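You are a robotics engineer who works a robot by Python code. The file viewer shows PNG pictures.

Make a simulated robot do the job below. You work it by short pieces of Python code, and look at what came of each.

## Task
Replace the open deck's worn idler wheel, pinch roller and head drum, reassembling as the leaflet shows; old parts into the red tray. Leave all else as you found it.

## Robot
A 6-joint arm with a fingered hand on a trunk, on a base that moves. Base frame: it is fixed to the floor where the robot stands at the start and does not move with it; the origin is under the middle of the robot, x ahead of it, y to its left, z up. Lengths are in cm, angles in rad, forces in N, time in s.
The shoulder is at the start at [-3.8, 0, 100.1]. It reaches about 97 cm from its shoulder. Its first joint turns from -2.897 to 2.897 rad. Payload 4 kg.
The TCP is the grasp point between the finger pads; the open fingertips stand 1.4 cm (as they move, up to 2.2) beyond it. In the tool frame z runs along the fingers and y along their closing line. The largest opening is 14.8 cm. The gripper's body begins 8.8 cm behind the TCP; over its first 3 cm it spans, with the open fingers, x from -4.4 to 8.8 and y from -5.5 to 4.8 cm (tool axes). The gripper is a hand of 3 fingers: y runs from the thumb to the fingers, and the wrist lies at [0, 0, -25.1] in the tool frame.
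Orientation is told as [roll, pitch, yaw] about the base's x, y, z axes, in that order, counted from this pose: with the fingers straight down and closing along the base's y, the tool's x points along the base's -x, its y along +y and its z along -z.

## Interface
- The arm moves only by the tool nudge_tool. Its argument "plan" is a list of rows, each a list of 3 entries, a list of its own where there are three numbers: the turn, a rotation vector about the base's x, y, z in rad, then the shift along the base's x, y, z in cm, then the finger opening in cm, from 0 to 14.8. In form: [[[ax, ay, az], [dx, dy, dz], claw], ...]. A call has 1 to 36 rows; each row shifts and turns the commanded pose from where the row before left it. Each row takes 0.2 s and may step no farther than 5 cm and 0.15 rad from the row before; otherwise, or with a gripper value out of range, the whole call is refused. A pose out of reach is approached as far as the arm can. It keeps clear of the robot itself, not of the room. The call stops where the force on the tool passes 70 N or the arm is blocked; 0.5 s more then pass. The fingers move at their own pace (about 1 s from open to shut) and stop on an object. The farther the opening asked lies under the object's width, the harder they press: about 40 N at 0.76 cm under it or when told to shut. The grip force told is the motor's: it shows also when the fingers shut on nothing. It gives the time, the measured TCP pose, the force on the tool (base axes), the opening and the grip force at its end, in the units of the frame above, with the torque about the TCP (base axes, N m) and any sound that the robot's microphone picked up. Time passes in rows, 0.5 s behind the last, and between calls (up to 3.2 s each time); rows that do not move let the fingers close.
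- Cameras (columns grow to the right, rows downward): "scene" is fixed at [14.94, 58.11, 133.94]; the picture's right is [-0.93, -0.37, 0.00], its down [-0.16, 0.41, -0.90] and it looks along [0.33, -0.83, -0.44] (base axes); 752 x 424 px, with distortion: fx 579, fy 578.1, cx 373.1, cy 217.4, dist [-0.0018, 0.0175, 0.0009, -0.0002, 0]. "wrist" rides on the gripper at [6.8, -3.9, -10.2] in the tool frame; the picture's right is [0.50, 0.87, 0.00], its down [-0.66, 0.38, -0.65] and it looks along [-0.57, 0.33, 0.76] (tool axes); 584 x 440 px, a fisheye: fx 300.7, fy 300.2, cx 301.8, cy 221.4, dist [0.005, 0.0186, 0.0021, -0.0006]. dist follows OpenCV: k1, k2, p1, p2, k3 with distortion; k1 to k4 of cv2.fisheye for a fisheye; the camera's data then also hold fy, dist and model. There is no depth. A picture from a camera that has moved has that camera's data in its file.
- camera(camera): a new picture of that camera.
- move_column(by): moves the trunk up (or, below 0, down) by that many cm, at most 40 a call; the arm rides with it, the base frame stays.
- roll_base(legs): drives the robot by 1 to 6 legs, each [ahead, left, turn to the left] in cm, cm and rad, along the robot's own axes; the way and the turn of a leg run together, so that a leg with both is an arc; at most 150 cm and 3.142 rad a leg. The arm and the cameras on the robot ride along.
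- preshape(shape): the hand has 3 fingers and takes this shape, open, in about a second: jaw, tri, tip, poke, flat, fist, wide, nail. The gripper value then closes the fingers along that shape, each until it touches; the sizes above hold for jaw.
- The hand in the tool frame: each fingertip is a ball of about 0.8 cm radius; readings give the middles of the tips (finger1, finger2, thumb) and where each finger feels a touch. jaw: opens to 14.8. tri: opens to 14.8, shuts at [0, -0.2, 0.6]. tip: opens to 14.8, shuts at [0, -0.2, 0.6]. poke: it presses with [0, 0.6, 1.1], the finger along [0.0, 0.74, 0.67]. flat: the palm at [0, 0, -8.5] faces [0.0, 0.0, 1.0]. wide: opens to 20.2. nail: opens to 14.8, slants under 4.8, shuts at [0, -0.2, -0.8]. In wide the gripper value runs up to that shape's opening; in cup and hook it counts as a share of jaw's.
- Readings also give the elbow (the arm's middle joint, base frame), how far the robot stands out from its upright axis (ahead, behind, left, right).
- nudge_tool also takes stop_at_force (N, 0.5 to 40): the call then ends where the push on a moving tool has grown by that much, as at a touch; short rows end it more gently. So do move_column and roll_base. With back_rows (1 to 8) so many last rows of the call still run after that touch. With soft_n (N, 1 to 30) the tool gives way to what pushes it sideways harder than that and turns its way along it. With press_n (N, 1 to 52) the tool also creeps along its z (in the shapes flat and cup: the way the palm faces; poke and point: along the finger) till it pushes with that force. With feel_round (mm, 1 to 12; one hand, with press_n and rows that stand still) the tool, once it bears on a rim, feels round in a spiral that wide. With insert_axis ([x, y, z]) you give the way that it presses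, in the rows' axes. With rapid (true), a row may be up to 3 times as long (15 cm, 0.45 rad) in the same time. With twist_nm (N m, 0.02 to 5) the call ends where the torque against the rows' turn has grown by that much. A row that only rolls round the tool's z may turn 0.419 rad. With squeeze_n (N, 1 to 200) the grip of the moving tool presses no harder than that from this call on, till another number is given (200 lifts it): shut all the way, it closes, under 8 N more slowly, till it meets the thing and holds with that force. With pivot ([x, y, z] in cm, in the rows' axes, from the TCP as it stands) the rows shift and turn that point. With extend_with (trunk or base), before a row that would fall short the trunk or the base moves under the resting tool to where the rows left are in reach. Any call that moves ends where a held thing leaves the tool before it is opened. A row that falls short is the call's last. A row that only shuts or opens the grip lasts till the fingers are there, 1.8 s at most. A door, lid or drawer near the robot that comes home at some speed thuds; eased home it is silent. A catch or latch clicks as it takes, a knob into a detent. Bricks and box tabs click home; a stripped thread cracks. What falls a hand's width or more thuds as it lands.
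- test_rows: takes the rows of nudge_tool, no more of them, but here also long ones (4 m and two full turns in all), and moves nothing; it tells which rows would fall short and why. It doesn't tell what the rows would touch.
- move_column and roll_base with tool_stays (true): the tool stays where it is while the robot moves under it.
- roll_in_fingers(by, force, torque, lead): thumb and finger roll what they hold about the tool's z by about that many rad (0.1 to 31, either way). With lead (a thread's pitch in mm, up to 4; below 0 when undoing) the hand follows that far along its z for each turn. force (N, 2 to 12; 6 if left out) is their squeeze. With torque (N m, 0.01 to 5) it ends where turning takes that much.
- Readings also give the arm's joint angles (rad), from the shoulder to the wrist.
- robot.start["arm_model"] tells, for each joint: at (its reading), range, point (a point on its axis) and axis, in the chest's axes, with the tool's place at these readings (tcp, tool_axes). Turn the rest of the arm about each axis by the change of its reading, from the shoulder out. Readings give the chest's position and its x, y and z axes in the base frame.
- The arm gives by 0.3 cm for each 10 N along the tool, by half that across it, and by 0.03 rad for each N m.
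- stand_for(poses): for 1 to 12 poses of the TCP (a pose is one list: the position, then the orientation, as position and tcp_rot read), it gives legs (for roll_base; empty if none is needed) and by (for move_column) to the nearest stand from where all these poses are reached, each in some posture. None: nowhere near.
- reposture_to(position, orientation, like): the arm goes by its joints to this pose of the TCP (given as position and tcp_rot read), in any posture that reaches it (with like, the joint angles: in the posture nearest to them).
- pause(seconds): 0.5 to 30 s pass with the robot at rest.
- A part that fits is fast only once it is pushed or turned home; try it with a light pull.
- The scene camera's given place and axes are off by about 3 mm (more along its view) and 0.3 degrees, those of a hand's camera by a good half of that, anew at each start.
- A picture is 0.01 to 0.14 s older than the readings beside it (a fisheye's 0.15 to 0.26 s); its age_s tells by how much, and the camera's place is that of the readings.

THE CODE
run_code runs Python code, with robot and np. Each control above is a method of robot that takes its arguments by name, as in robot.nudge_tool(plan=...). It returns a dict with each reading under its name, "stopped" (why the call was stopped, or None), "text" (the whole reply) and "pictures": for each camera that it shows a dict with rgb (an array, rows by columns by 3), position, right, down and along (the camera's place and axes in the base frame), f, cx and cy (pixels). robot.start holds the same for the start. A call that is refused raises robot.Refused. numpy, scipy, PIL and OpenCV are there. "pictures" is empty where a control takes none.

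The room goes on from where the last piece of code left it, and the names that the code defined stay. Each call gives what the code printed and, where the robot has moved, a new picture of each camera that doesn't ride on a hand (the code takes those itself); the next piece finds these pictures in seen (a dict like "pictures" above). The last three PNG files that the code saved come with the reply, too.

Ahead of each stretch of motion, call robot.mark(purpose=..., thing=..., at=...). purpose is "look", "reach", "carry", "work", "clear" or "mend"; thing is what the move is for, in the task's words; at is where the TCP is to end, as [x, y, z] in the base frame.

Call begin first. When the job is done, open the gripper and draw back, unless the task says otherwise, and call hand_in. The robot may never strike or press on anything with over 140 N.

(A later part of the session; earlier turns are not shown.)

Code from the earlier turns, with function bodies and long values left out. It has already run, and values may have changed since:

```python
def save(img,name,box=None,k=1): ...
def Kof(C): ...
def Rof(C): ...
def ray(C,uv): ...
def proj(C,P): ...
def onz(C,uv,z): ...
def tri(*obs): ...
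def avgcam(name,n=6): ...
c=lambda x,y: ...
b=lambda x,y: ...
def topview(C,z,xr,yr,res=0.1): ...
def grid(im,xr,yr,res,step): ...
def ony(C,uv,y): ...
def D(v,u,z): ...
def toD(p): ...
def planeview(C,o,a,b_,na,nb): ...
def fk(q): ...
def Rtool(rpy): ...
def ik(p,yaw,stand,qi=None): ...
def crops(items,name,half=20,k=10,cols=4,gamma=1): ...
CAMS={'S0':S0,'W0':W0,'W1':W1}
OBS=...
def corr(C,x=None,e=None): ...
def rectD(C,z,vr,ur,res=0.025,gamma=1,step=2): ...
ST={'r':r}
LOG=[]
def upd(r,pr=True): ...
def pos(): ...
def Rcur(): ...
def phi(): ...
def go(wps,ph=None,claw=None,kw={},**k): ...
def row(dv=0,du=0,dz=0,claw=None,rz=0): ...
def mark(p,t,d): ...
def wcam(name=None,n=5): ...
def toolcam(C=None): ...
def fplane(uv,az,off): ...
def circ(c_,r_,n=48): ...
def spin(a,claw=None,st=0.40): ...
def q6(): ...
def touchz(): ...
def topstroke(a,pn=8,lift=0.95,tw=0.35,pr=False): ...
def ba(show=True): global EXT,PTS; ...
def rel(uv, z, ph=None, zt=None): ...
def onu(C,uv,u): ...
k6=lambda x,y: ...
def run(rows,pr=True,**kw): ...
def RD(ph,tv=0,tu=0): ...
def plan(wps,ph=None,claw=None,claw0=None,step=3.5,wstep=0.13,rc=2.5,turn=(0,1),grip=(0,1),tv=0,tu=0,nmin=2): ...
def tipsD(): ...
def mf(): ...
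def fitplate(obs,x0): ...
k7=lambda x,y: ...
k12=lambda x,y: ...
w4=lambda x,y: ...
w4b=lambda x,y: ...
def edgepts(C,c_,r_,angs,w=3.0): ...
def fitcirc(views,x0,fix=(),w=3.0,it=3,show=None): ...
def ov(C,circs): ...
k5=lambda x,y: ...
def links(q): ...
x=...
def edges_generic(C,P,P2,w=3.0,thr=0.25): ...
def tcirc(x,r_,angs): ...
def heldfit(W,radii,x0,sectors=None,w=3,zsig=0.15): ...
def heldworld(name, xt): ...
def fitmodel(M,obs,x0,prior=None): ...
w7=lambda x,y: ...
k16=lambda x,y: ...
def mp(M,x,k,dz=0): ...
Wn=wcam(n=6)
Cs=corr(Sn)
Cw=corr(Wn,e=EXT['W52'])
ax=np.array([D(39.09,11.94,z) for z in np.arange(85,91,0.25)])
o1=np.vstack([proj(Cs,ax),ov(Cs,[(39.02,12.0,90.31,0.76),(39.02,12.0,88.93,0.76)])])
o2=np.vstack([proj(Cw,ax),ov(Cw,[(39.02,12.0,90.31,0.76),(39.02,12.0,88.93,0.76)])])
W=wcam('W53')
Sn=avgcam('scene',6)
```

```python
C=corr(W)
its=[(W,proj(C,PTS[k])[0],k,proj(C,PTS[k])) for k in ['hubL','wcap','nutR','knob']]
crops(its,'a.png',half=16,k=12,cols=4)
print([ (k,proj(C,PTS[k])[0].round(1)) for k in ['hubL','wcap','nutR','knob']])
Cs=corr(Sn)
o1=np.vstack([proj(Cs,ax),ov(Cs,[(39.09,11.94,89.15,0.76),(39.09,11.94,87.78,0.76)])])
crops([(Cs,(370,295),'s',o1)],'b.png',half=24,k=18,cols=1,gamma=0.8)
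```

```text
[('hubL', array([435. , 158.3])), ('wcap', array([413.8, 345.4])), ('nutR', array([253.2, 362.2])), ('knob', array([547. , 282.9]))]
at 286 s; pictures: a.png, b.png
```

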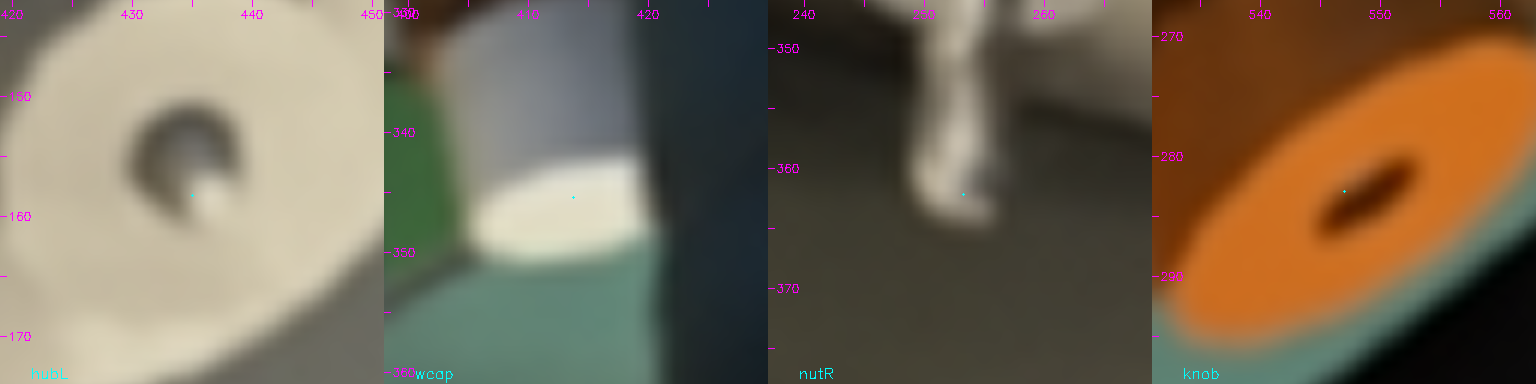

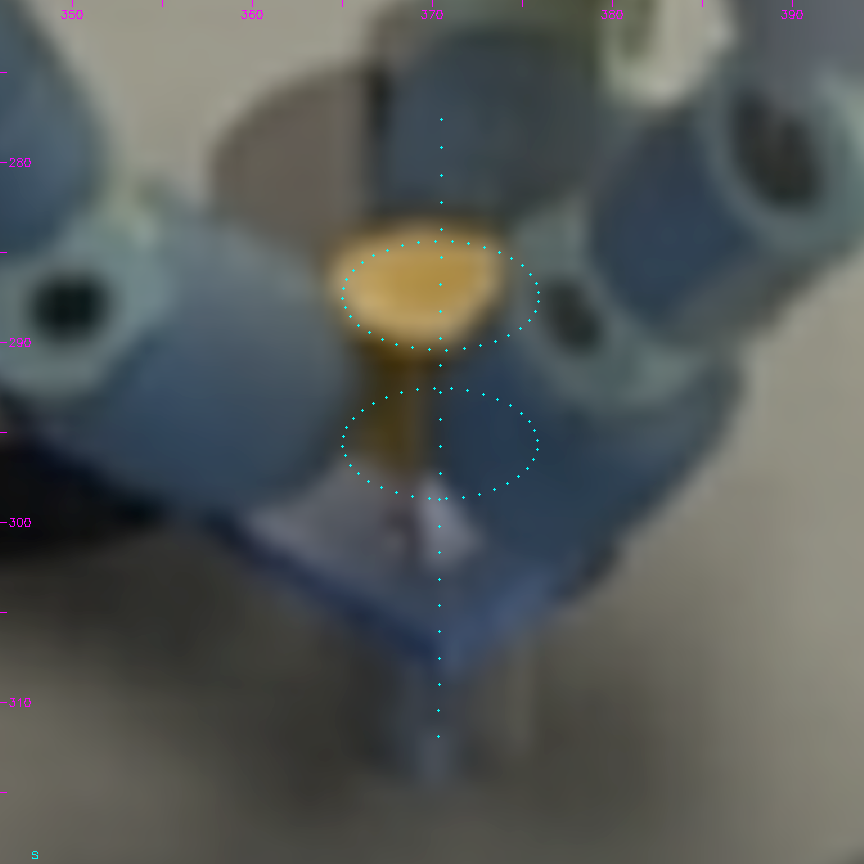

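```python
OBS['W53']={'hubL':(436.3,158.4),'wcap':(414.3,346.5),'nutR':(252.8,363.0),'knob':(549.0,283.6)}
ba(False)
x,o=heldfit(W,[0.76],[0,0.1,-0.05]); 
print(heldworld('W53',x[:3]), heldworld('W53',[0,0,0]), ST['cmd'])
```

```text
Traceback (most recent call last):
  File "code91", line 3, in <module>
    x,o=heldfit(W,[0.76],[0,0.1,-0.05]);
        ~~~~~~~^^^^^^^^^^^^^^^^^^^^^^^^
  File "code72", line 19, in heldfit
    E.append(edges_generic(C,tcirc(x,r_,a),tcirc(x,r_,a+.01),w if k==0 else 1.8))
                             ~~~~~^^^^^^^^
  File "code72", line 12, in tcirc
    R=Rot.from_rotvec([x[3],x[4],0]).as_matrix(); return x[:3]+np.c_[r_*np.cos(angs),r_*np.sin(angs),0*angs]@R.T
                       ~^^^
IndexError: index 3 is out of bounds for axis 0 with size 3
at 286 s; pictures: none, as the robot has not moved
```

```python
x,o=heldfit(W,[0.76],[0,0.1,-0.05,0,0]); 
print(heldworld('W53',x[:3]), heldworld('W53',[0,0,0]), ST['cmd'])
Cw=corr(W,e=EXT['W53'])
o2=np.vstack([proj(Cw,ax),o,ov(Cw,[(39.09,11.94,87.78,0.76)])])
crops([(Cw,(304,195),'w',o2)],'a.png',half=36,k=12,cols=1,gamma=0.7)
```

```text
held [-0.079  0.173 -0.022 -0.038  0.045] med 0.11 64
[39.287 11.832 89.149] [39.114 11.91  89.128] [39.141 11.851 89.03 ]
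at 286 s; pictures: a.png
```

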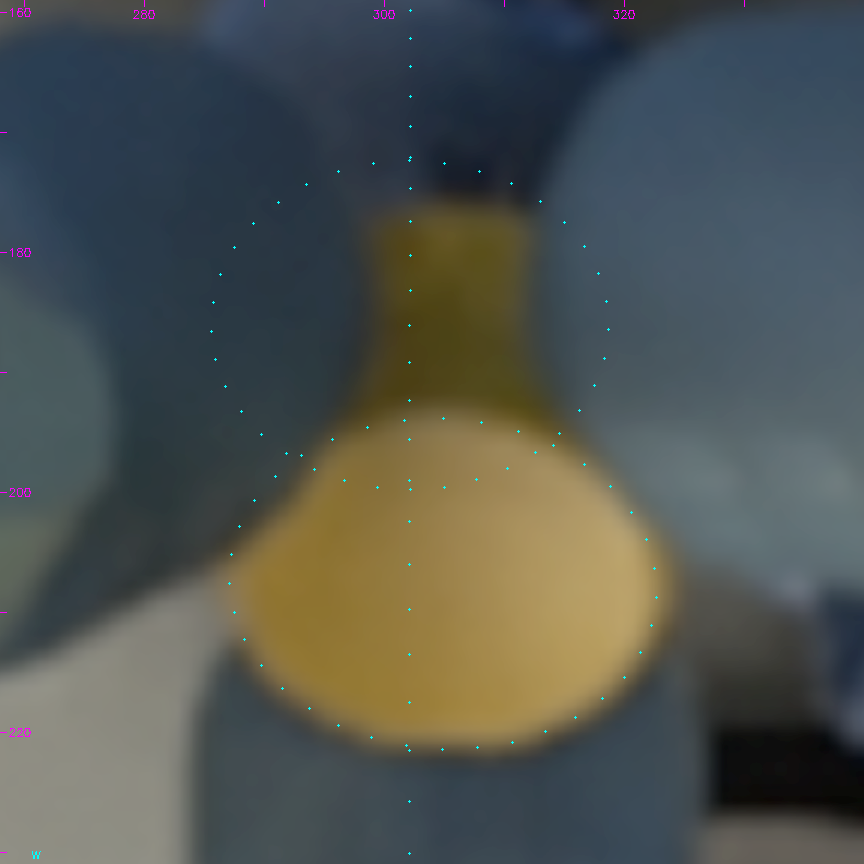

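```python
mark('work','yellow cap',(39.0,12.0,88.3))
r=run([row(-0.15,0.08,0.05),row(dz=-0.05)],squeeze_n=22)
r=run([row(),row(),row()],press_n=16,feel_round=2.5)
print(r['text'])
print(tipsD(),touchz())
W=wcam('W54'); save(W['rgb'],'a.png',box=(230,120,390,280),k=6)
Sn=avgcam('scene',6); Cs=corr(Sn)
o1=np.vstack([proj(Cs,ax),ov(Cs,[(39.09,11.94,88.33,0.76)])])
crops([(Cs,(370,295),'s',o1)],'b.png',half=24,k=18,cols=1,gamma=0.8)
```

```text
t 286.4 D [39.07 11.94 88.93] rot [ 0.001  0.002 -1.575] F [-0.2  0.9 -0.3] T [-0.02 -0.01  0.02] w 1.35 g 22.7 tips [[1.08, 0.6, 0.47], [-1.19, 0.76, 0.51], [-0.03, -1.08, 0.42]] stop None ['touch: [[0.47, 0.33, 0.41], [-0.75, 0.39, 0.41], [-0.02, -0.71, 0.41]]', "joints allow a turn about the tool's z of: [2.793, -2.967]"]
t 304.1 D [39.06 11.95 88.06] rot [ 0.003  0.    -1.575] F [-2.6 -0.8  9.8] T [-0.04 -0.01 -0.04] w 1.52 g 22.8 tips [[1.08, 0.6, 0.47], [-1.08, 0.73, 0.43], [-0.03, -1.08, 0.42]] stop None ['mean force: [-1.17, 0.94, 5.02]', 'touch: [[0.58, 0.48, 0.46], [-0.77, 0.49, 0.47], [-0.08, -0.72, 0.39]]', "joints allow a turn about the tool's z of: [2.793, -2.967]", 'the tool went since the first touch: [0.04, 0.03, -0.05]']
t: 304.1
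position: [40.51, -5.22, 88.06]
tcp_rot: [0.003, 0.0, -2.0]
ft_force: [-2.7, 0.3, 9.8]
mean force: [-1.17, 0.94, 5.02]
ft_torque: [-0.04, 0.01, -0.04]
grip_width: 1.52
grasp_force: 22.8
shape: jaw
fingertips: [[1.08, 0.6, 0.47], [-1.08, 0.73, 0.43], [-0.03, -1.08, 0.42]]
touch: [[0.58, 0.48, 0.46], [-0.77, 0.49, 0.47], [-0.08, -0.72, 0.39]]
joint angles: [-0.07, -0.202, 0.0, 2.461, -0.023, 0.684, 0.089]
elbow: [17.22, 3.19, 137.47]
joints allow a turn about the tool's z of: [2.793, -2.967]
the tool went since the first touch: [0.04, 0.03, -0.05]
trunk travel left (down, up): [-15.0, 16.7]
robot x, y, heading: [17.37, 3.29, -0.424]
stands out: [29.6, 31.6, 35.5, 26.0]
chest position: [11.3, 6.16, 100.69]
chest axes: [[0.8934, -0.4045, -0.1955], [0.4125, 0.911, 0.0001], [0.1781, -0.0807, 0.9807]]
[[39.66 13.02 87.59]
 [39.79 10.86 87.63]
 [37.98 11.92 87.64]] [87.6  87.59 87.67]
at 304 s; pictures: scene, a.png, b.png
```

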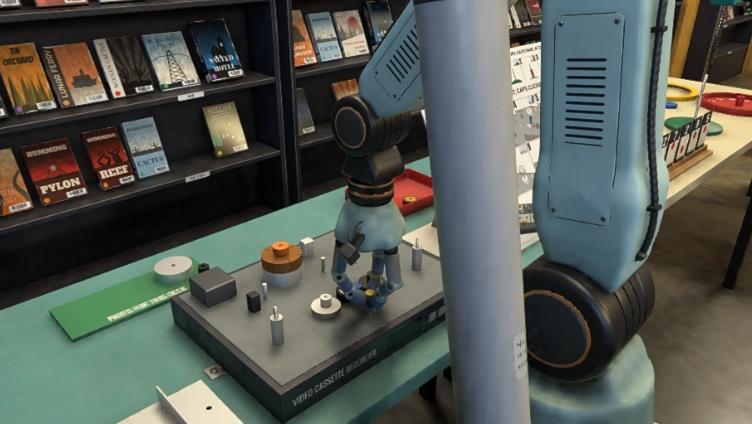

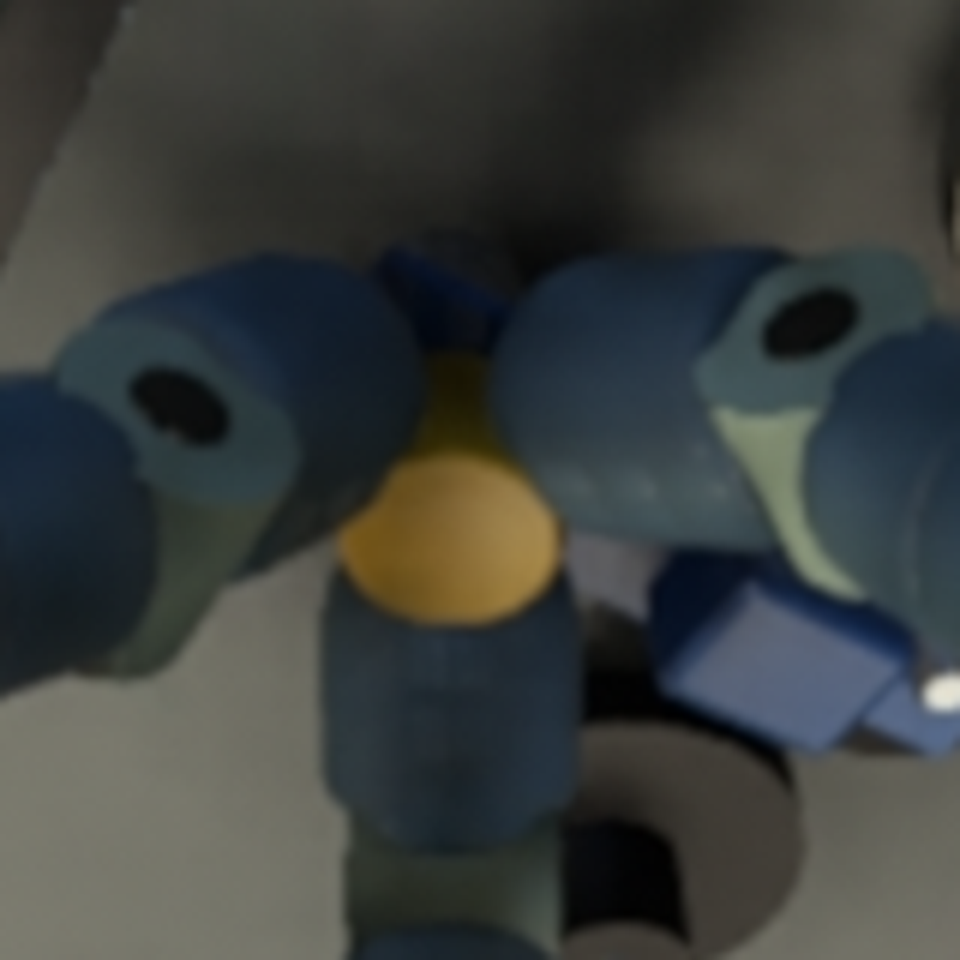

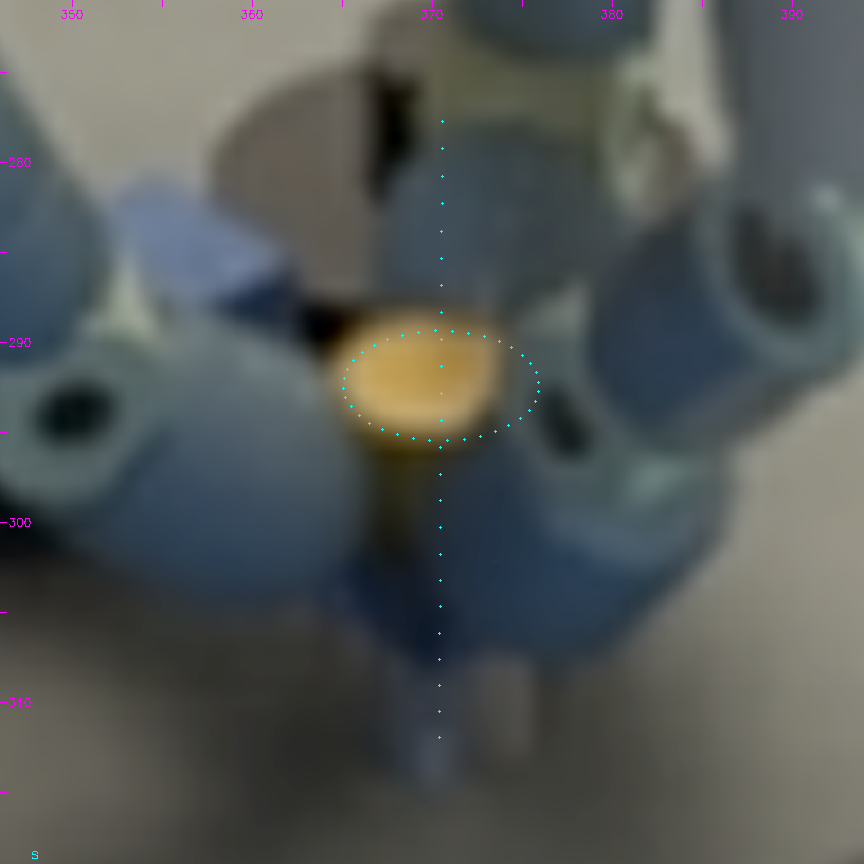

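```python
x,o=heldfit(W,[0.76],[0,0.1,-0.1,0,0]); 
C=corr(W)
its=[(W,proj(C,PTS[k])[0],k,proj(C,PTS[k])) for k in ['hubL','ipin','nutR','knob']]
crops(its,'a.png',half=16,k=12,cols=4)
crops([(CAMS['S3'],(370,295),'S3',o1),(Cs,(370,295),'now',o1),(CAMS['S9'],(370,295),'S9',o1)],'b.png',half=16,k=16,cols=3,gamma=0.8)
for l in LOG:
    if any(w in l['text'] for w in ['pop','click','sound']): print(l['t'],toD(l['position']).round(2),l['ft_force'],l['grasp_force'],[s for s in l['text'].split('\n') if any(w in s for w in ['pop','click','sound'])])
```

```text
held [-0.061  0.129 -0.209 -0.048  0.029] med 0.1 65
211.7 [39.05 12.02 90.64] [0.1, 0.0, 0.8] 17.8 ['heard: pop']
at 304 s; pictures: a.png, b.png
```

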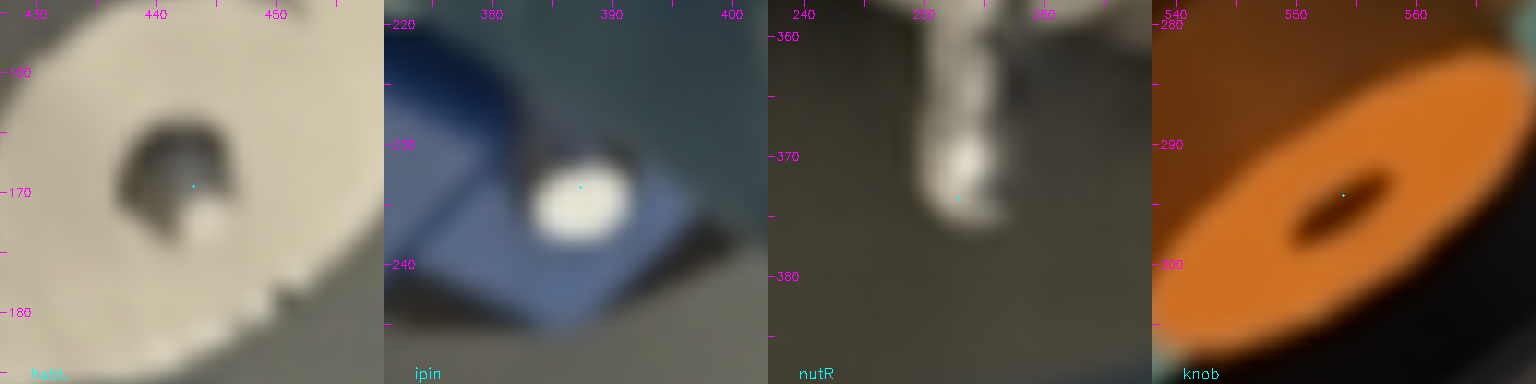

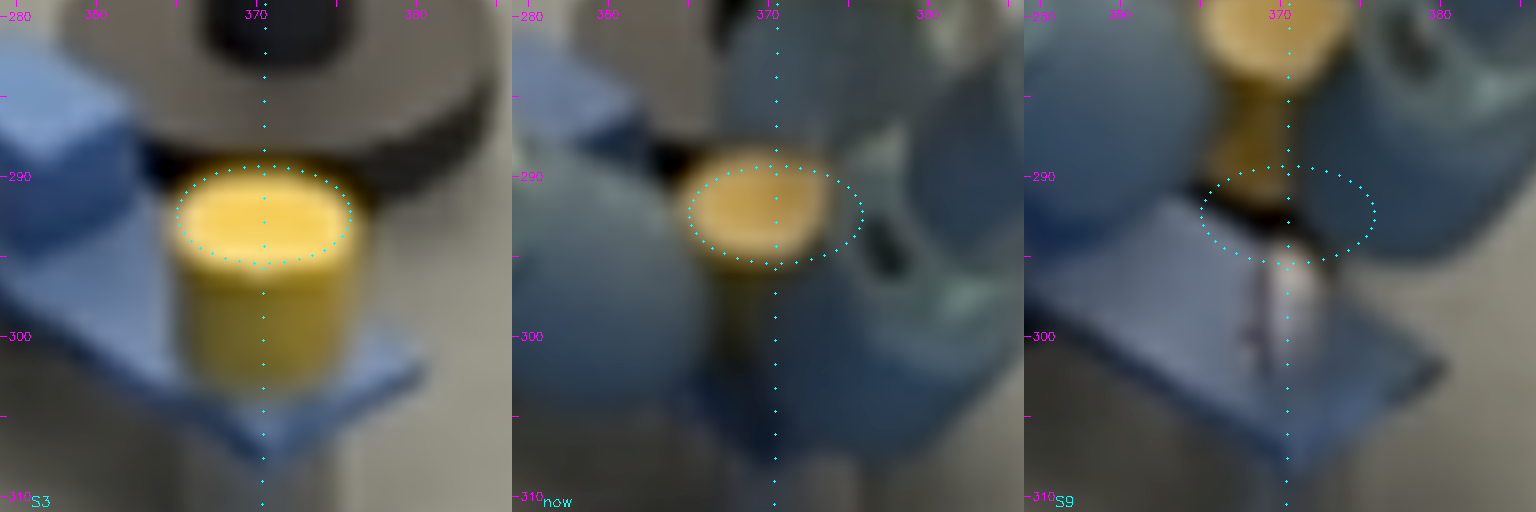

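```python
r=run([row() for _ in range(5)],press_n=24)
print(tipsD(),touchz())
W=wcam('W55'); x,o=heldfit(W,[0.76],[0,0.1,-0.2,0,0]); 
Sn=avgcam('scene',6); Cs2=corr(Sn)
crops([(CAMS['S3'],(370,295),'S3',o1),(Cs,(370,295),'before',o1),(Cs2,(370,295),'now',o1)],'b.png',half=16,k=16,cols=3,gamma=0.8)
```

```text
t 305.3 D [39.05 11.92 88.05] rot [ 0.006 -0.002 -1.576] F [-0.9  0.3 23.8] T [-0.1  -0.03 -0.03] w 1.53 g 22.2 tips [[0.97, 0.37, 0.3], [-1.06, 0.58, 0.29], [0.01, -1.18, 0.4]] stop None ['mean force: [-1.21, 0.69, 19.79]', 'touch: [[0.61, 0.24, 0.5], [-0.82, 0.44, 0.62], [-0.1, -0.81, 0.47]]', "joints allow a turn about the tool's z of: [2.793, -2.967]"]
[[39.43 12.89 87.75]
 [39.62 10.86 87.77]
 [37.87 11.94 87.64]] [87.55 87.43 87.58]
held [-0.087  0.039 -0.213 -0.099  0.025] med 0.13 63
at 305 s; pictures: scene, b.png
```

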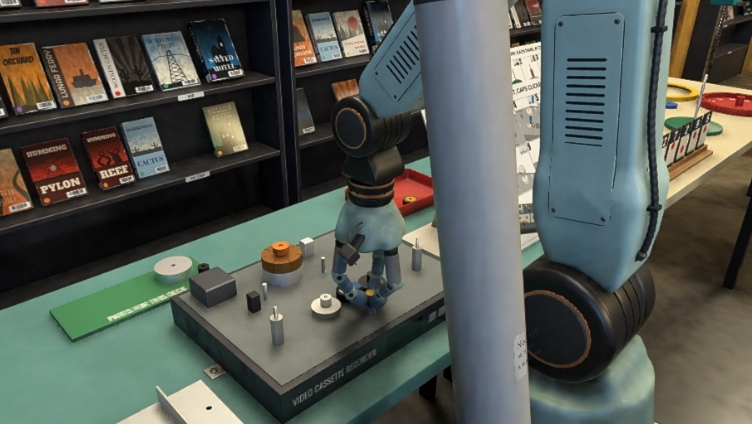

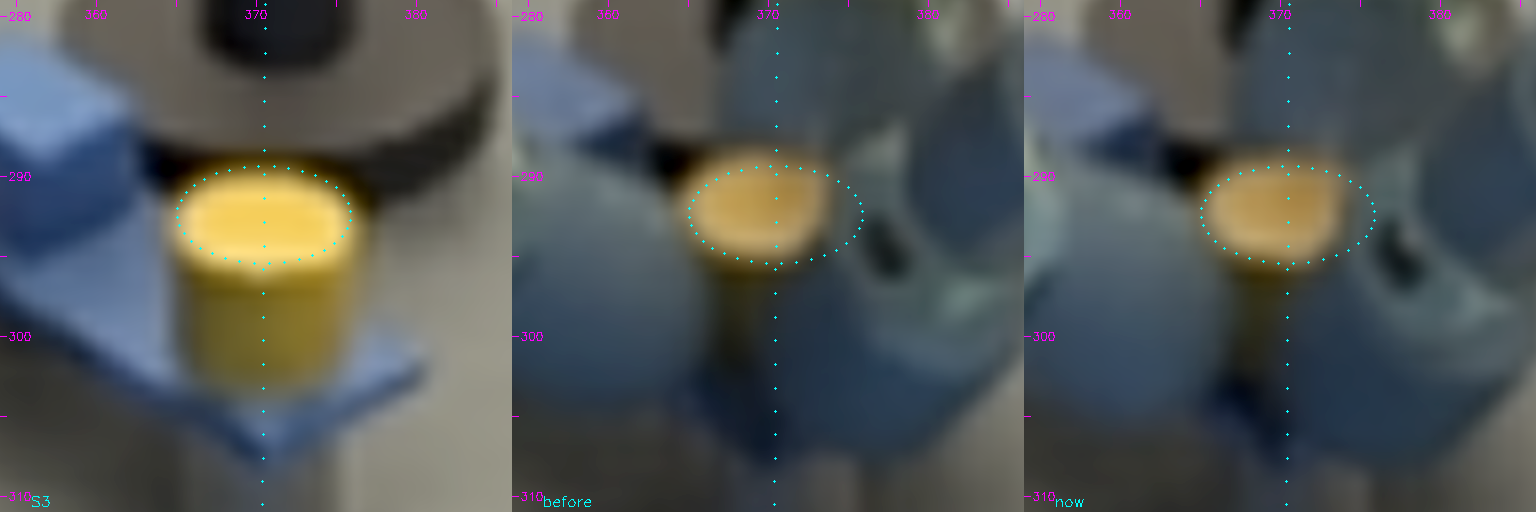

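```python
mark('work','yellow cap',(39.05,11.95,88.6))
print(ST['cmd'])
r=run([row(dz=0.6),row(dz=0.05,claw=2.2),row(claw=2.2),row(dz=0.3,claw=2.2),row(dz=0.3,claw=2.2)])
print(tipsD())
W=wcam('W56'); save(W['rgb'],'a.png',box=(230,120,390,280),k=6)
Sn=avgcam('scene',6); Cs2=corr(Sn)
crops([(CAMS['S3'],(370,295),'S3',o1),(Cs,(370,295),'before',o1),(Cs2,(370,295),'now',o1)],'b.png',half=16,k=16,cols=3,gamma=0.8)
```

```text
[39.058 11.947 87.33 ]
t 307.2 D [38.96 11.99 88.58] rot [ 0.     0.001 -1.576] F [-0.2  0.4  1. ] T [-0.01 -0.    0.02] w 2.12 g 0.0 tips [[1.36, 0.75, 0.54], [-1.51, 0.79, 0.52], [0.01, -1.59, 0.53]] stop None ["joints allow a turn about the tool's z of: [2.793, -2.967]"]
[[39.72 13.35 88.04]
 [39.74 10.48 88.06]
 [37.37 12.01 88.05]]
at 307 s; pictures: scene, a.png, b.png
```

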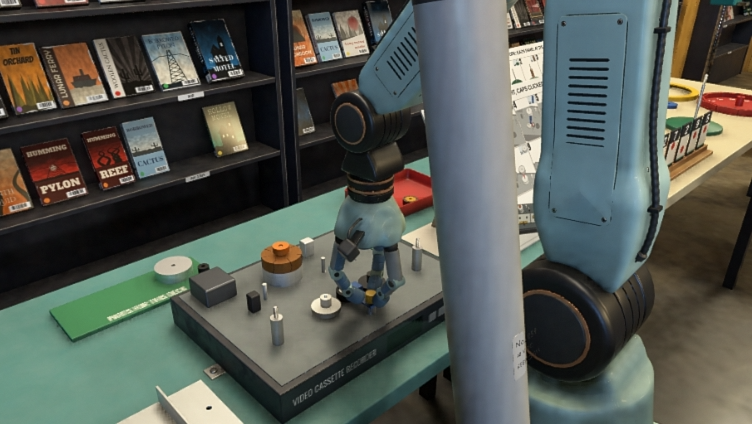

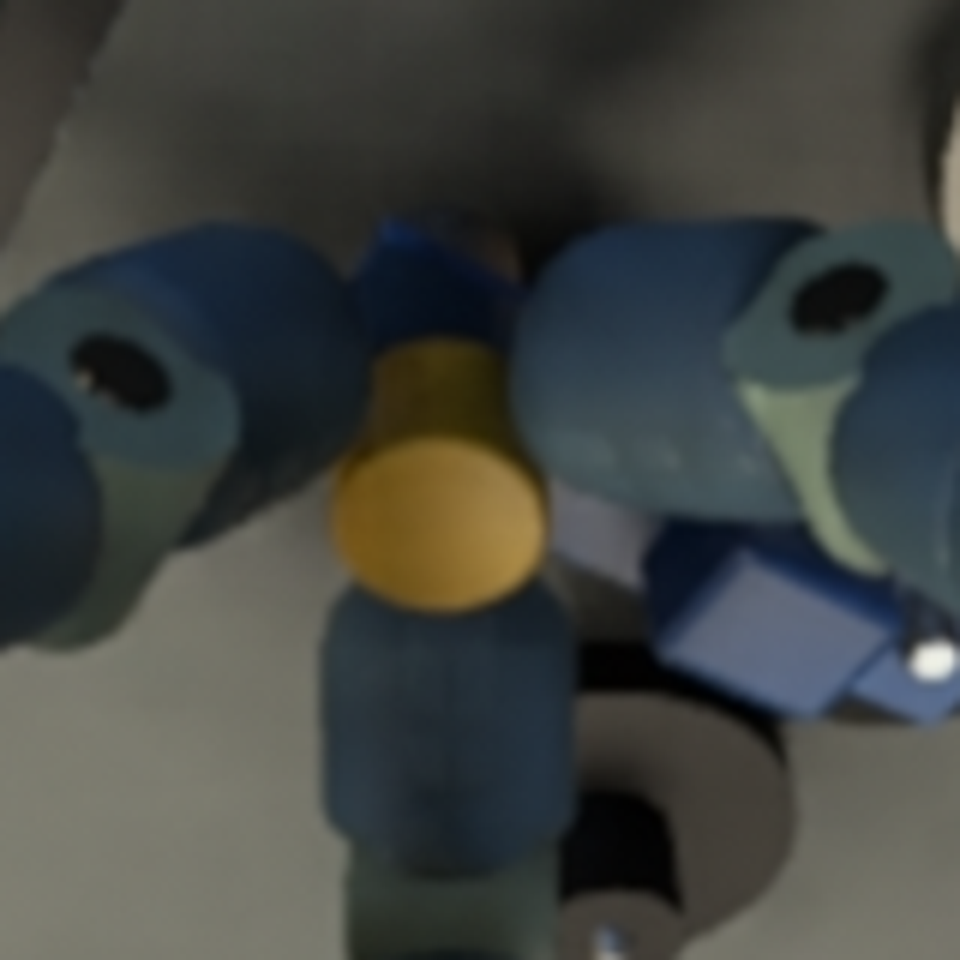

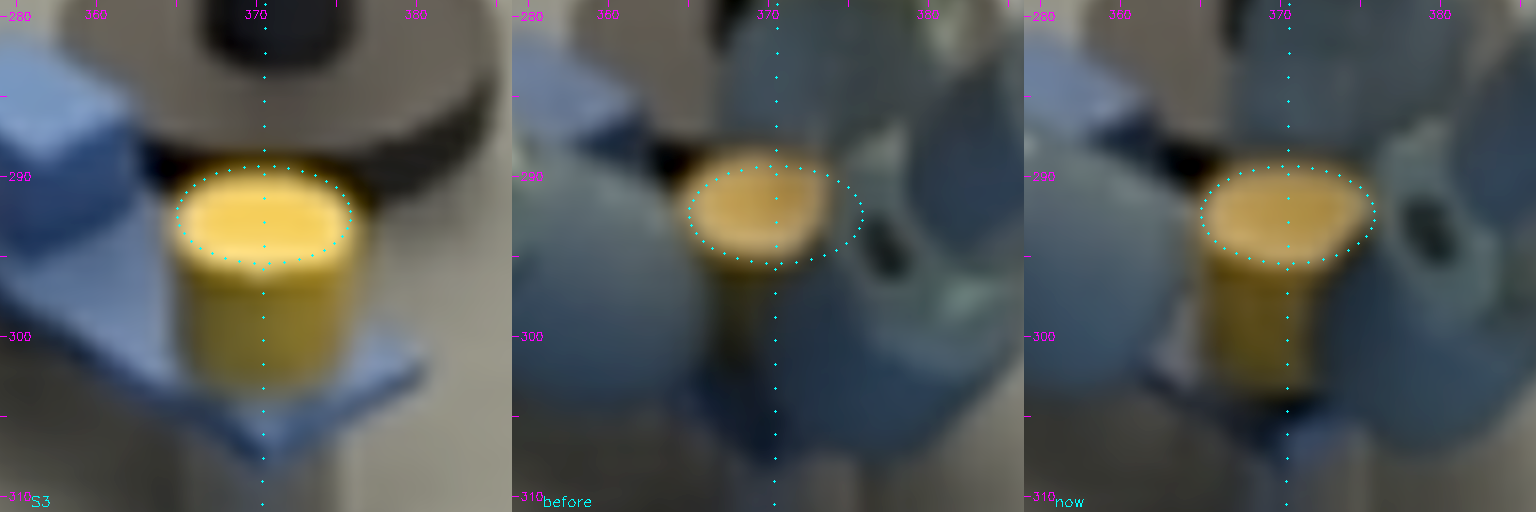

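```python
r=run([row(0.06,-0.05,0.05,claw=2.2),row(claw=0)],squeeze_n=26)
print(tipsD(),touchz())
r=run([row() for _ in range(6)],press_n=18)
print(tipsD(),touchz())
W=wcam('W57'); x,o=heldfit(W,[0.76],[0,0.1,0.1,0,0]); 
Sn=avgcam('scene',6); Cs3=corr(Sn)
crops([(CAMS['S3'],(370,295),'S3',o1),(Cs2,(370,295),'before',o1),(Cs3,(370,295),'now',o1)],'b.png',half=16,k=16,cols=3,gamma=0.8)
```

```text
t 308.3 D [39.23 11.94 88.54] rot [ 0.     0.001 -1.576] F [-0.9  0.8 -1.3] T [ 0.06 -0.01  0.01] w 1.06 g 18.4 tips [[1.03, 0.52, 0.53], [-1.17, 0.6, 0.67], [0.0, -1.24, 0.59]] stop None ['touch: [[0.47, 0.37, 0.55], [-0.82, 0.35, 0.58], [-0.08, -0.87, 0.52]]', "joints allow a turn about the tool's z of: [2.793, -2.967]"]
[[39.75 12.96 88.01]
 [39.82 10.76 87.87]
 [37.99 11.94 87.95]] [87.99 87.96 88.02]
t 309.6 D [39.27 11.91 88.18] rot [ 0.004 -0.003 -1.576] F [-2.5  0.3 16.6] T [-0.12 -0.02  0.  ] w 1.23 g 25.9 tips [[0.98, 0.48, 0.37], [-1.07, 0.6, 0.55], [0.01, -1.25, 0.43]] stop None ['mean force: [-1.46, 0.91, 13.92]', 'touch: [[0.56, 0.25, 0.58], [-0.74, 0.39, 0.73], [-0.1, -0.79, 0.47]]', "joints allow a turn about the tool's z of: [2.793, -2.967]"]
[[39.76 12.89 87.81]
 [39.87 10.84 87.64]
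 [38.02 11.93 87.74]] [87.6  87.45 87.71]
held [-0.794  0.541  1.138 -0.279  0.05 ] med 0.21 56
at 310 s; pictures: scene, b.png
```

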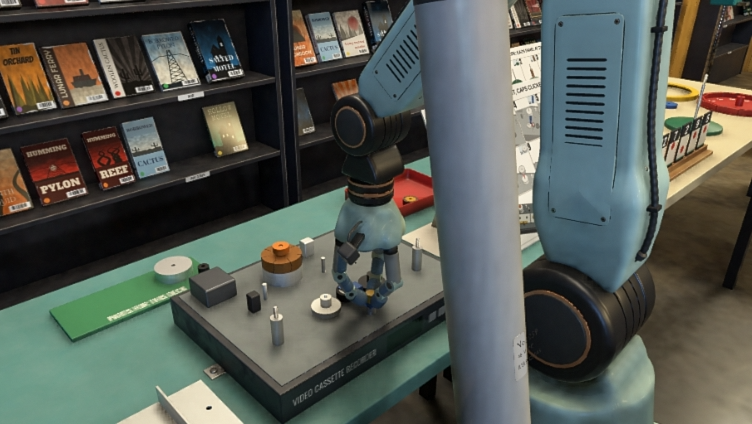

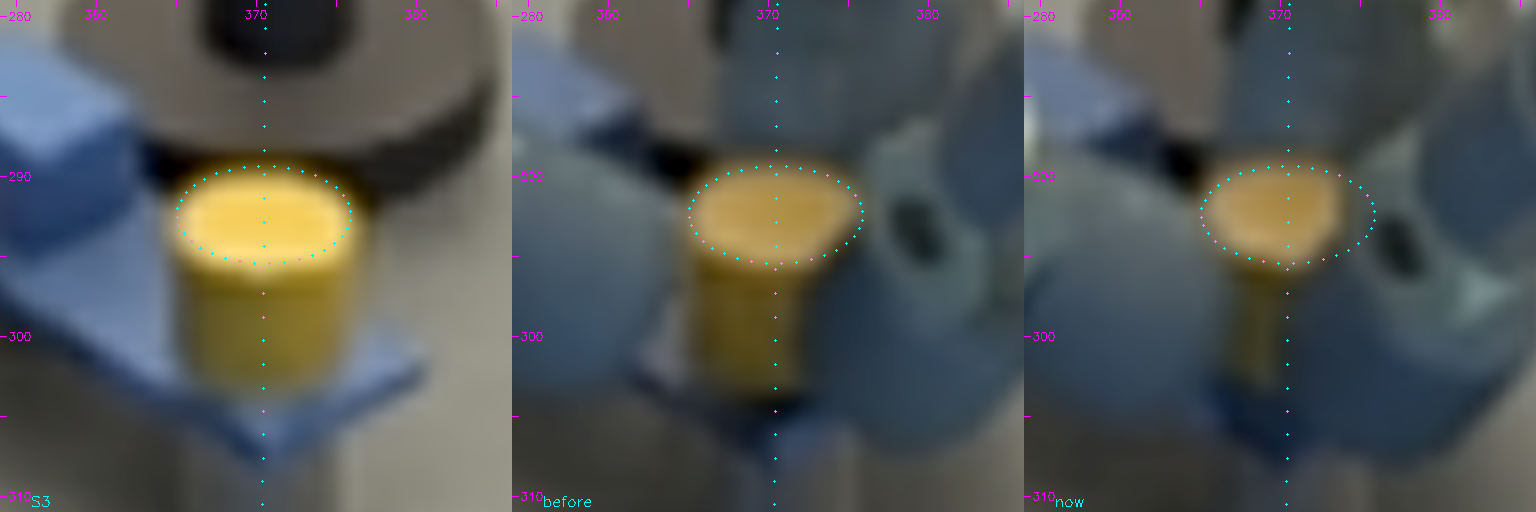

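```python
mark('work','yellow cap',(39.08,11.95,89.8))
print(ST['cmd'])
r=run([row(dz=0.5),row(dz=0.05,claw=2.1),row(claw=2.1),row(dz=0.7,claw=2.1),row(dz=0.9,claw=2.1),row(dz=0.45,claw=1.4),row(claw=0)])
print(tipsD(),ST['cmd'])
W=wcam('W58'); save(W['rgb'],'a.png',box=(230,120,390,280),k=6)
Sn=avgcam('scene',6); Cs2=corr(Sn)
crops([(CAMS['S3'],(370,293),'S3',o1),(Cs2,(370,293),'now',o1)],'b.png',half=20,k=16,cols=2,gamma=0.8)
```

```text
[39.128 11.915 87.64 ]
t 312.8 D [39.22 11.92 90.14] rot [-0.001  0.003 -1.574] F [ 0.1 -0.6 -0.3] T [0.   0.01 0.02] w 0.0 g 25.9 tips [[0.61, 0.46, 0.57], [-0.69, 0.39, 0.64], [0.02, -0.61, 0.56]] stop None ["joints allow a turn about the tool's z of: [2.793, -2.967]"]
[[39.68 12.53 89.57]
 [39.61 11.23 89.5 ]
 [38.61 11.95 89.58]] [39.152 11.917 90.215]
at 313 s; pictures: scene, a.png, b.png
```

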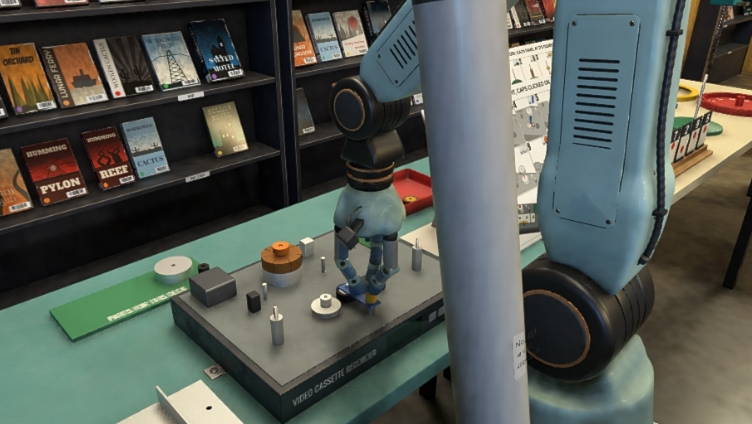

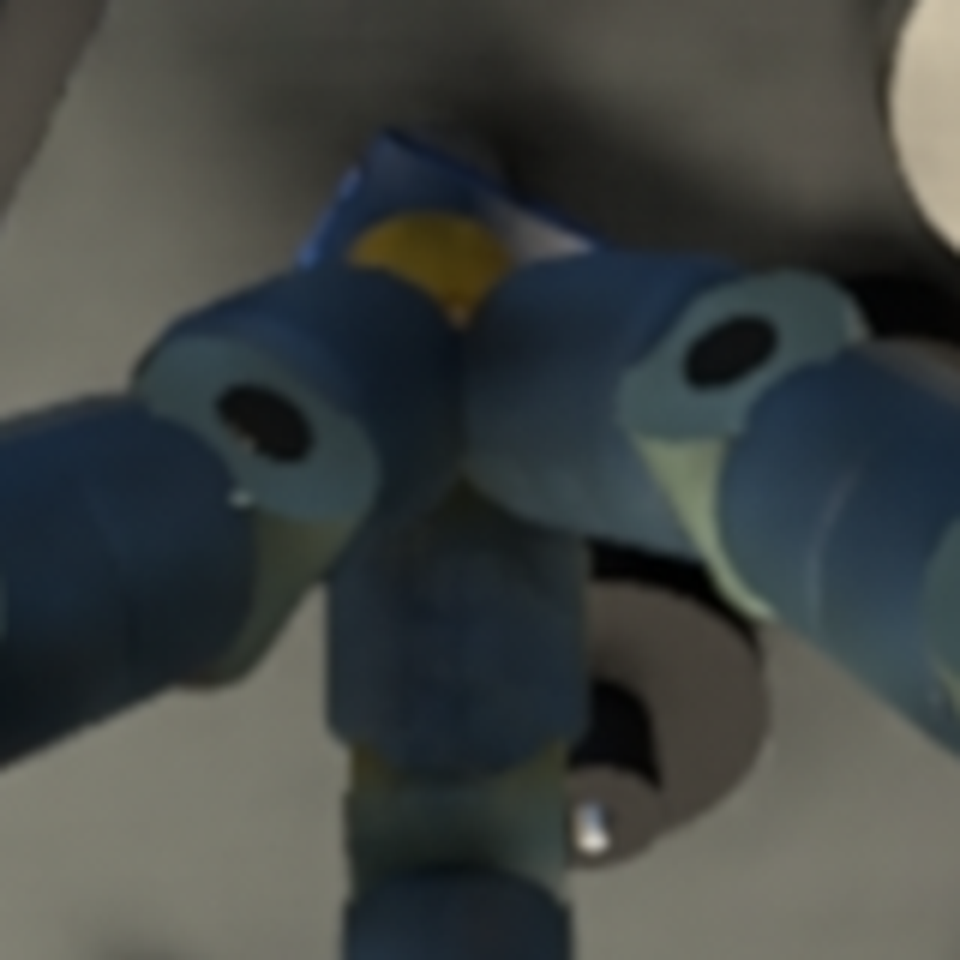

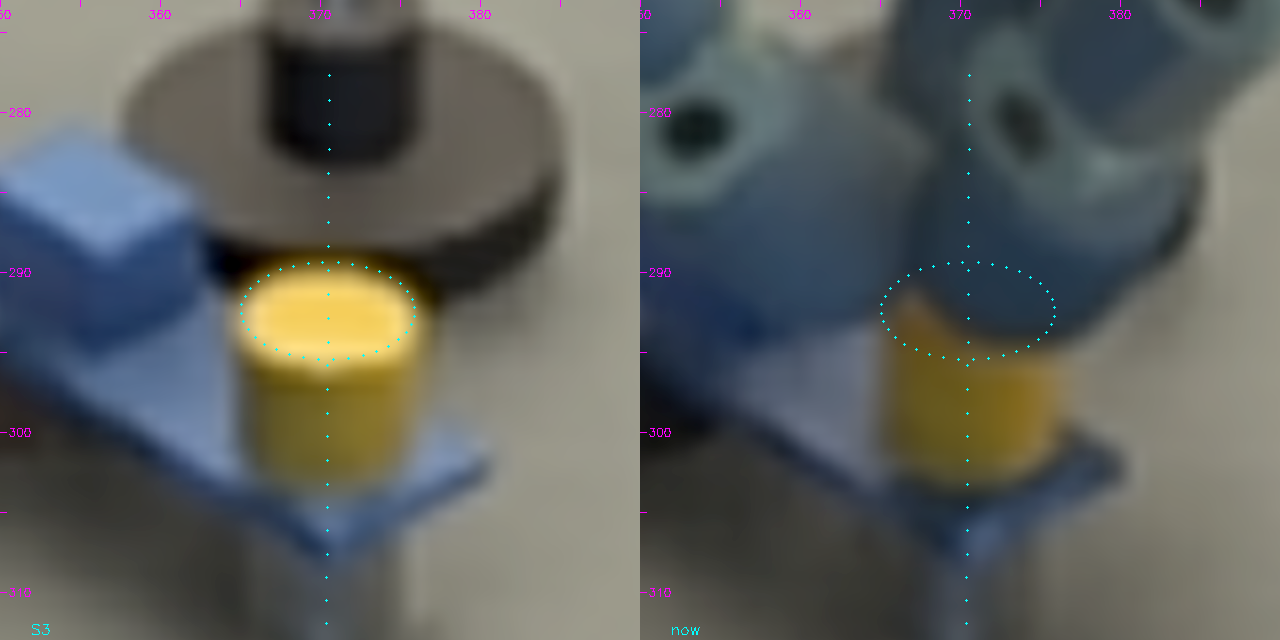

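```python
r=run([row(-0.17,0.03,-0.2),row(dz=-0.1)])
r=run([row() for _ in range(8)],press_n=25)
print(tipsD(),touchz())
Sn=avgcam('scene',6); Cs3=corr(Sn)
crops([(CAMS['S3'],(370,293),'S3',o1),(Cs2,(370,293),'before',o1),(Cs3,(370,293),'now',o1)],'b.png',half=16,k=16,cols=3,gamma=0.8)
```

```text
t 313.5 D [39.02 12.07 89.88] rot [-0.001  0.002 -1.574] F [ 0.5 -0.3  0.1] T [ 0.02 -0.    0.  ] w 0.0 g 25.7 tips [[0.53, 0.43, 0.63], [-0.46, 0.41, 0.53], [0.0, -0.5, 0.58]] stop None ["joints allow a turn about the tool's z of: [2.793, -2.967]"]
t 315.4 D [39.05 12.07 89.59] rot [ 0.003 -0.001 -1.576] F [-2.9  0.4 27.6] T [-0.11  0.02 -0.01] w 0.0 g 26.2 tips [[0.48, 0.49, 0.56], [-0.46, 0.41, 0.53], [0.0, -0.5, 0.58]] stop None ['mean force: [-1.7, 1.41, 20.92]', "joints allow a turn about the tool's z of: [2.793, -2.967]", 'heard: snap']
[[39.54 12.55 89.03]
 [39.45 11.61 89.06]
 [38.55 12.08 89.01]] None
at 315 s; pictures: scene, b.png
```

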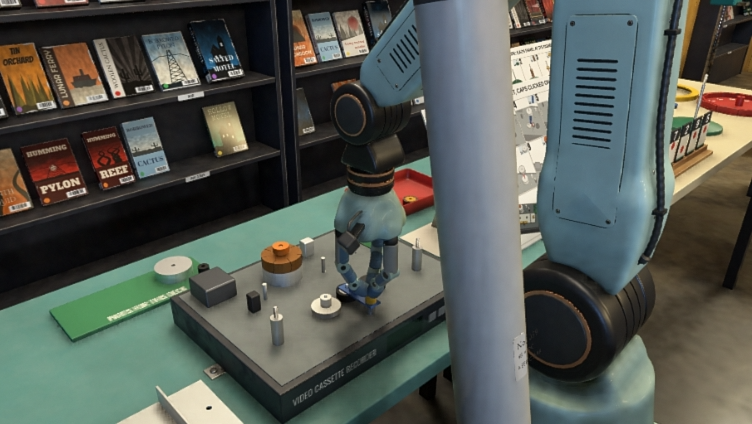

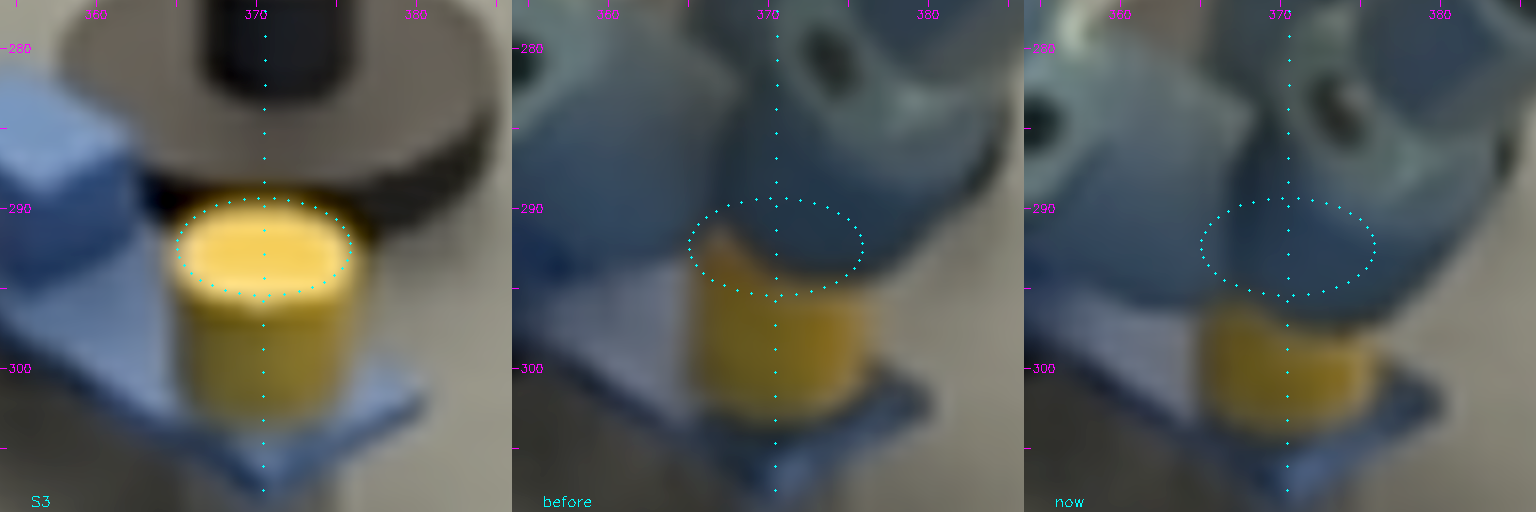

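```python
mark('work','yellow cap',(39.08,11.95,88.5))
print(ST['cmd'])
z=ST['cmd'][2]
r=run([row(dz=0.7),row(dz=89.9-z-0.7,claw=1.2),row(0.03,-0.03,0,claw=2.2),row(claw=2.2),row(dz=-0.7,claw=2.2),row(dz=-0.7,claw=2.2),row(claw=0)],squeeze_n=10)
print(tipsD(),touchz())
r=run([row(dz=0.08),row(dz=0.08),row(),row(),row()])
print(tipsD(),touchz(),mf())
```

```text
[38.992 11.979 88.84 ]
t 318.5 D [38.92 11.94 88.43] rot [ 0.     0.002 -1.577] F [ 0.   0.4 -0.7] T [0.03 0.01 0.  ] w 1.32 g 7.1 tips [[1.08, 0.68, 0.52], [-1.29, 0.7, 0.44], [-0.07, -1.29, 0.53]] stop None ['touch: [[0.67, 0.36, 0.49], [-0.82, 0.38, 0.49], [-0.02, -0.77, 0.46]]', "joints allow a turn about the tool's z of: [2.793, -2.967]"]
[[39.61 13.02 87.91]
 [39.61 10.65 87.99]
 [37.63 11.88 87.9 ]] [87.94 87.94 87.97]
t 320.0 D [39.04 11.89 88.45] rot [ 0.     0.    -1.577] F [-0.4  0.4 -2.7] T [-0.02 -0.01  0.  ] w 1.3 g 10.4 tips [[1.1, 0.6, 0.53], [-1.3, 0.69, 0.57], [-0.07, -1.29, 0.53]] stop None ['mean force: [0.24, -0.02, -2.48]', 'touch: [[0.54, 0.39, 0.57], [-0.8, 0.34, 0.57], [-0.03, -0.75, 0.5]]', "joints allow a turn about the tool's z of: [2.793, -2.967]"]
[[39.65 12.99 87.92]
 [39.72 10.59 87.88]
 [37.75 11.83 87.92]] [87.88 87.88 87.95] [ 0.227  0.081 -2.48 ]
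at 320 s; pictures: scene
```

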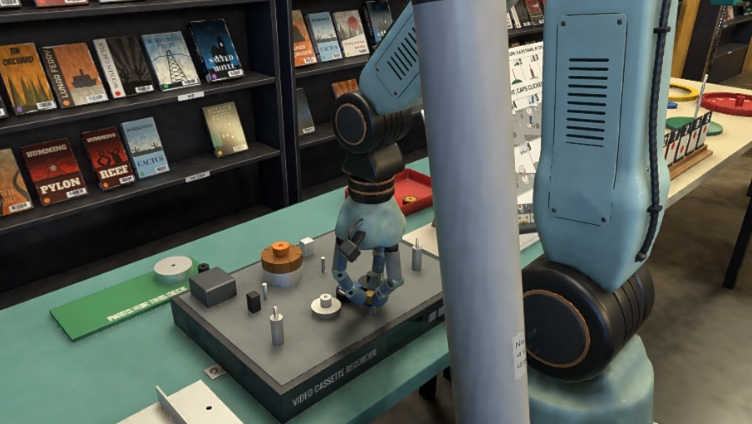

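```python
mark('clear','yellow cap',(39.1,11.95,91))
r=run([row(dz=-0.1,claw=2.4)])
mark('reach','white cap',(53.6,4.45,89.55))
r=go([(39.1,11.95,92.3),(53.6,4.45,93.2),(53.6,4.45,91.7)],ph=-1.571,claw=2.6,step=3)
W=wcam('W59'); save(W['rgb'],'a.png',k=2); save(W['rgb'],'b.png',box=(230,100,390,260),k=6)
Sn=avgcam('scene',6); CAMS['S10']=Sn; save(Sn['rgb'],'c.png',box=(240,200,440,340),k=6)
```

```text
t 320.7 D [39.04 11.89 88.45] rot [ 0.     0.002 -1.577] F [-0.4  0.  -0.4] T [0.01 0.02 0.03] w 1.94 g 0.1 tips [[1.55, 0.79, 0.62], [-1.65, 0.93, 0.58], [-0.08, -1.7, 0.42]] stop None ["joints allow a turn about the tool's z of: [2.793, -2.967]"]
t 323.0 D [53.56  4.64 91.64] rot [ 0.002 -0.003 -1.566] F [ 0.4  0.1 -0.2] T [-0.04  0.    0.  ] w 2.6 g 0.1 tips [[1.82, 0.93, 0.61], [-1.75, 0.93, 0.59], [0.09, -1.95, 0.52]] stop None ["joints allow a turn about the tool's z of: [3.142, -2.793]"]
at 323 s; pictures: scene, a.png, b.png, c.png
```

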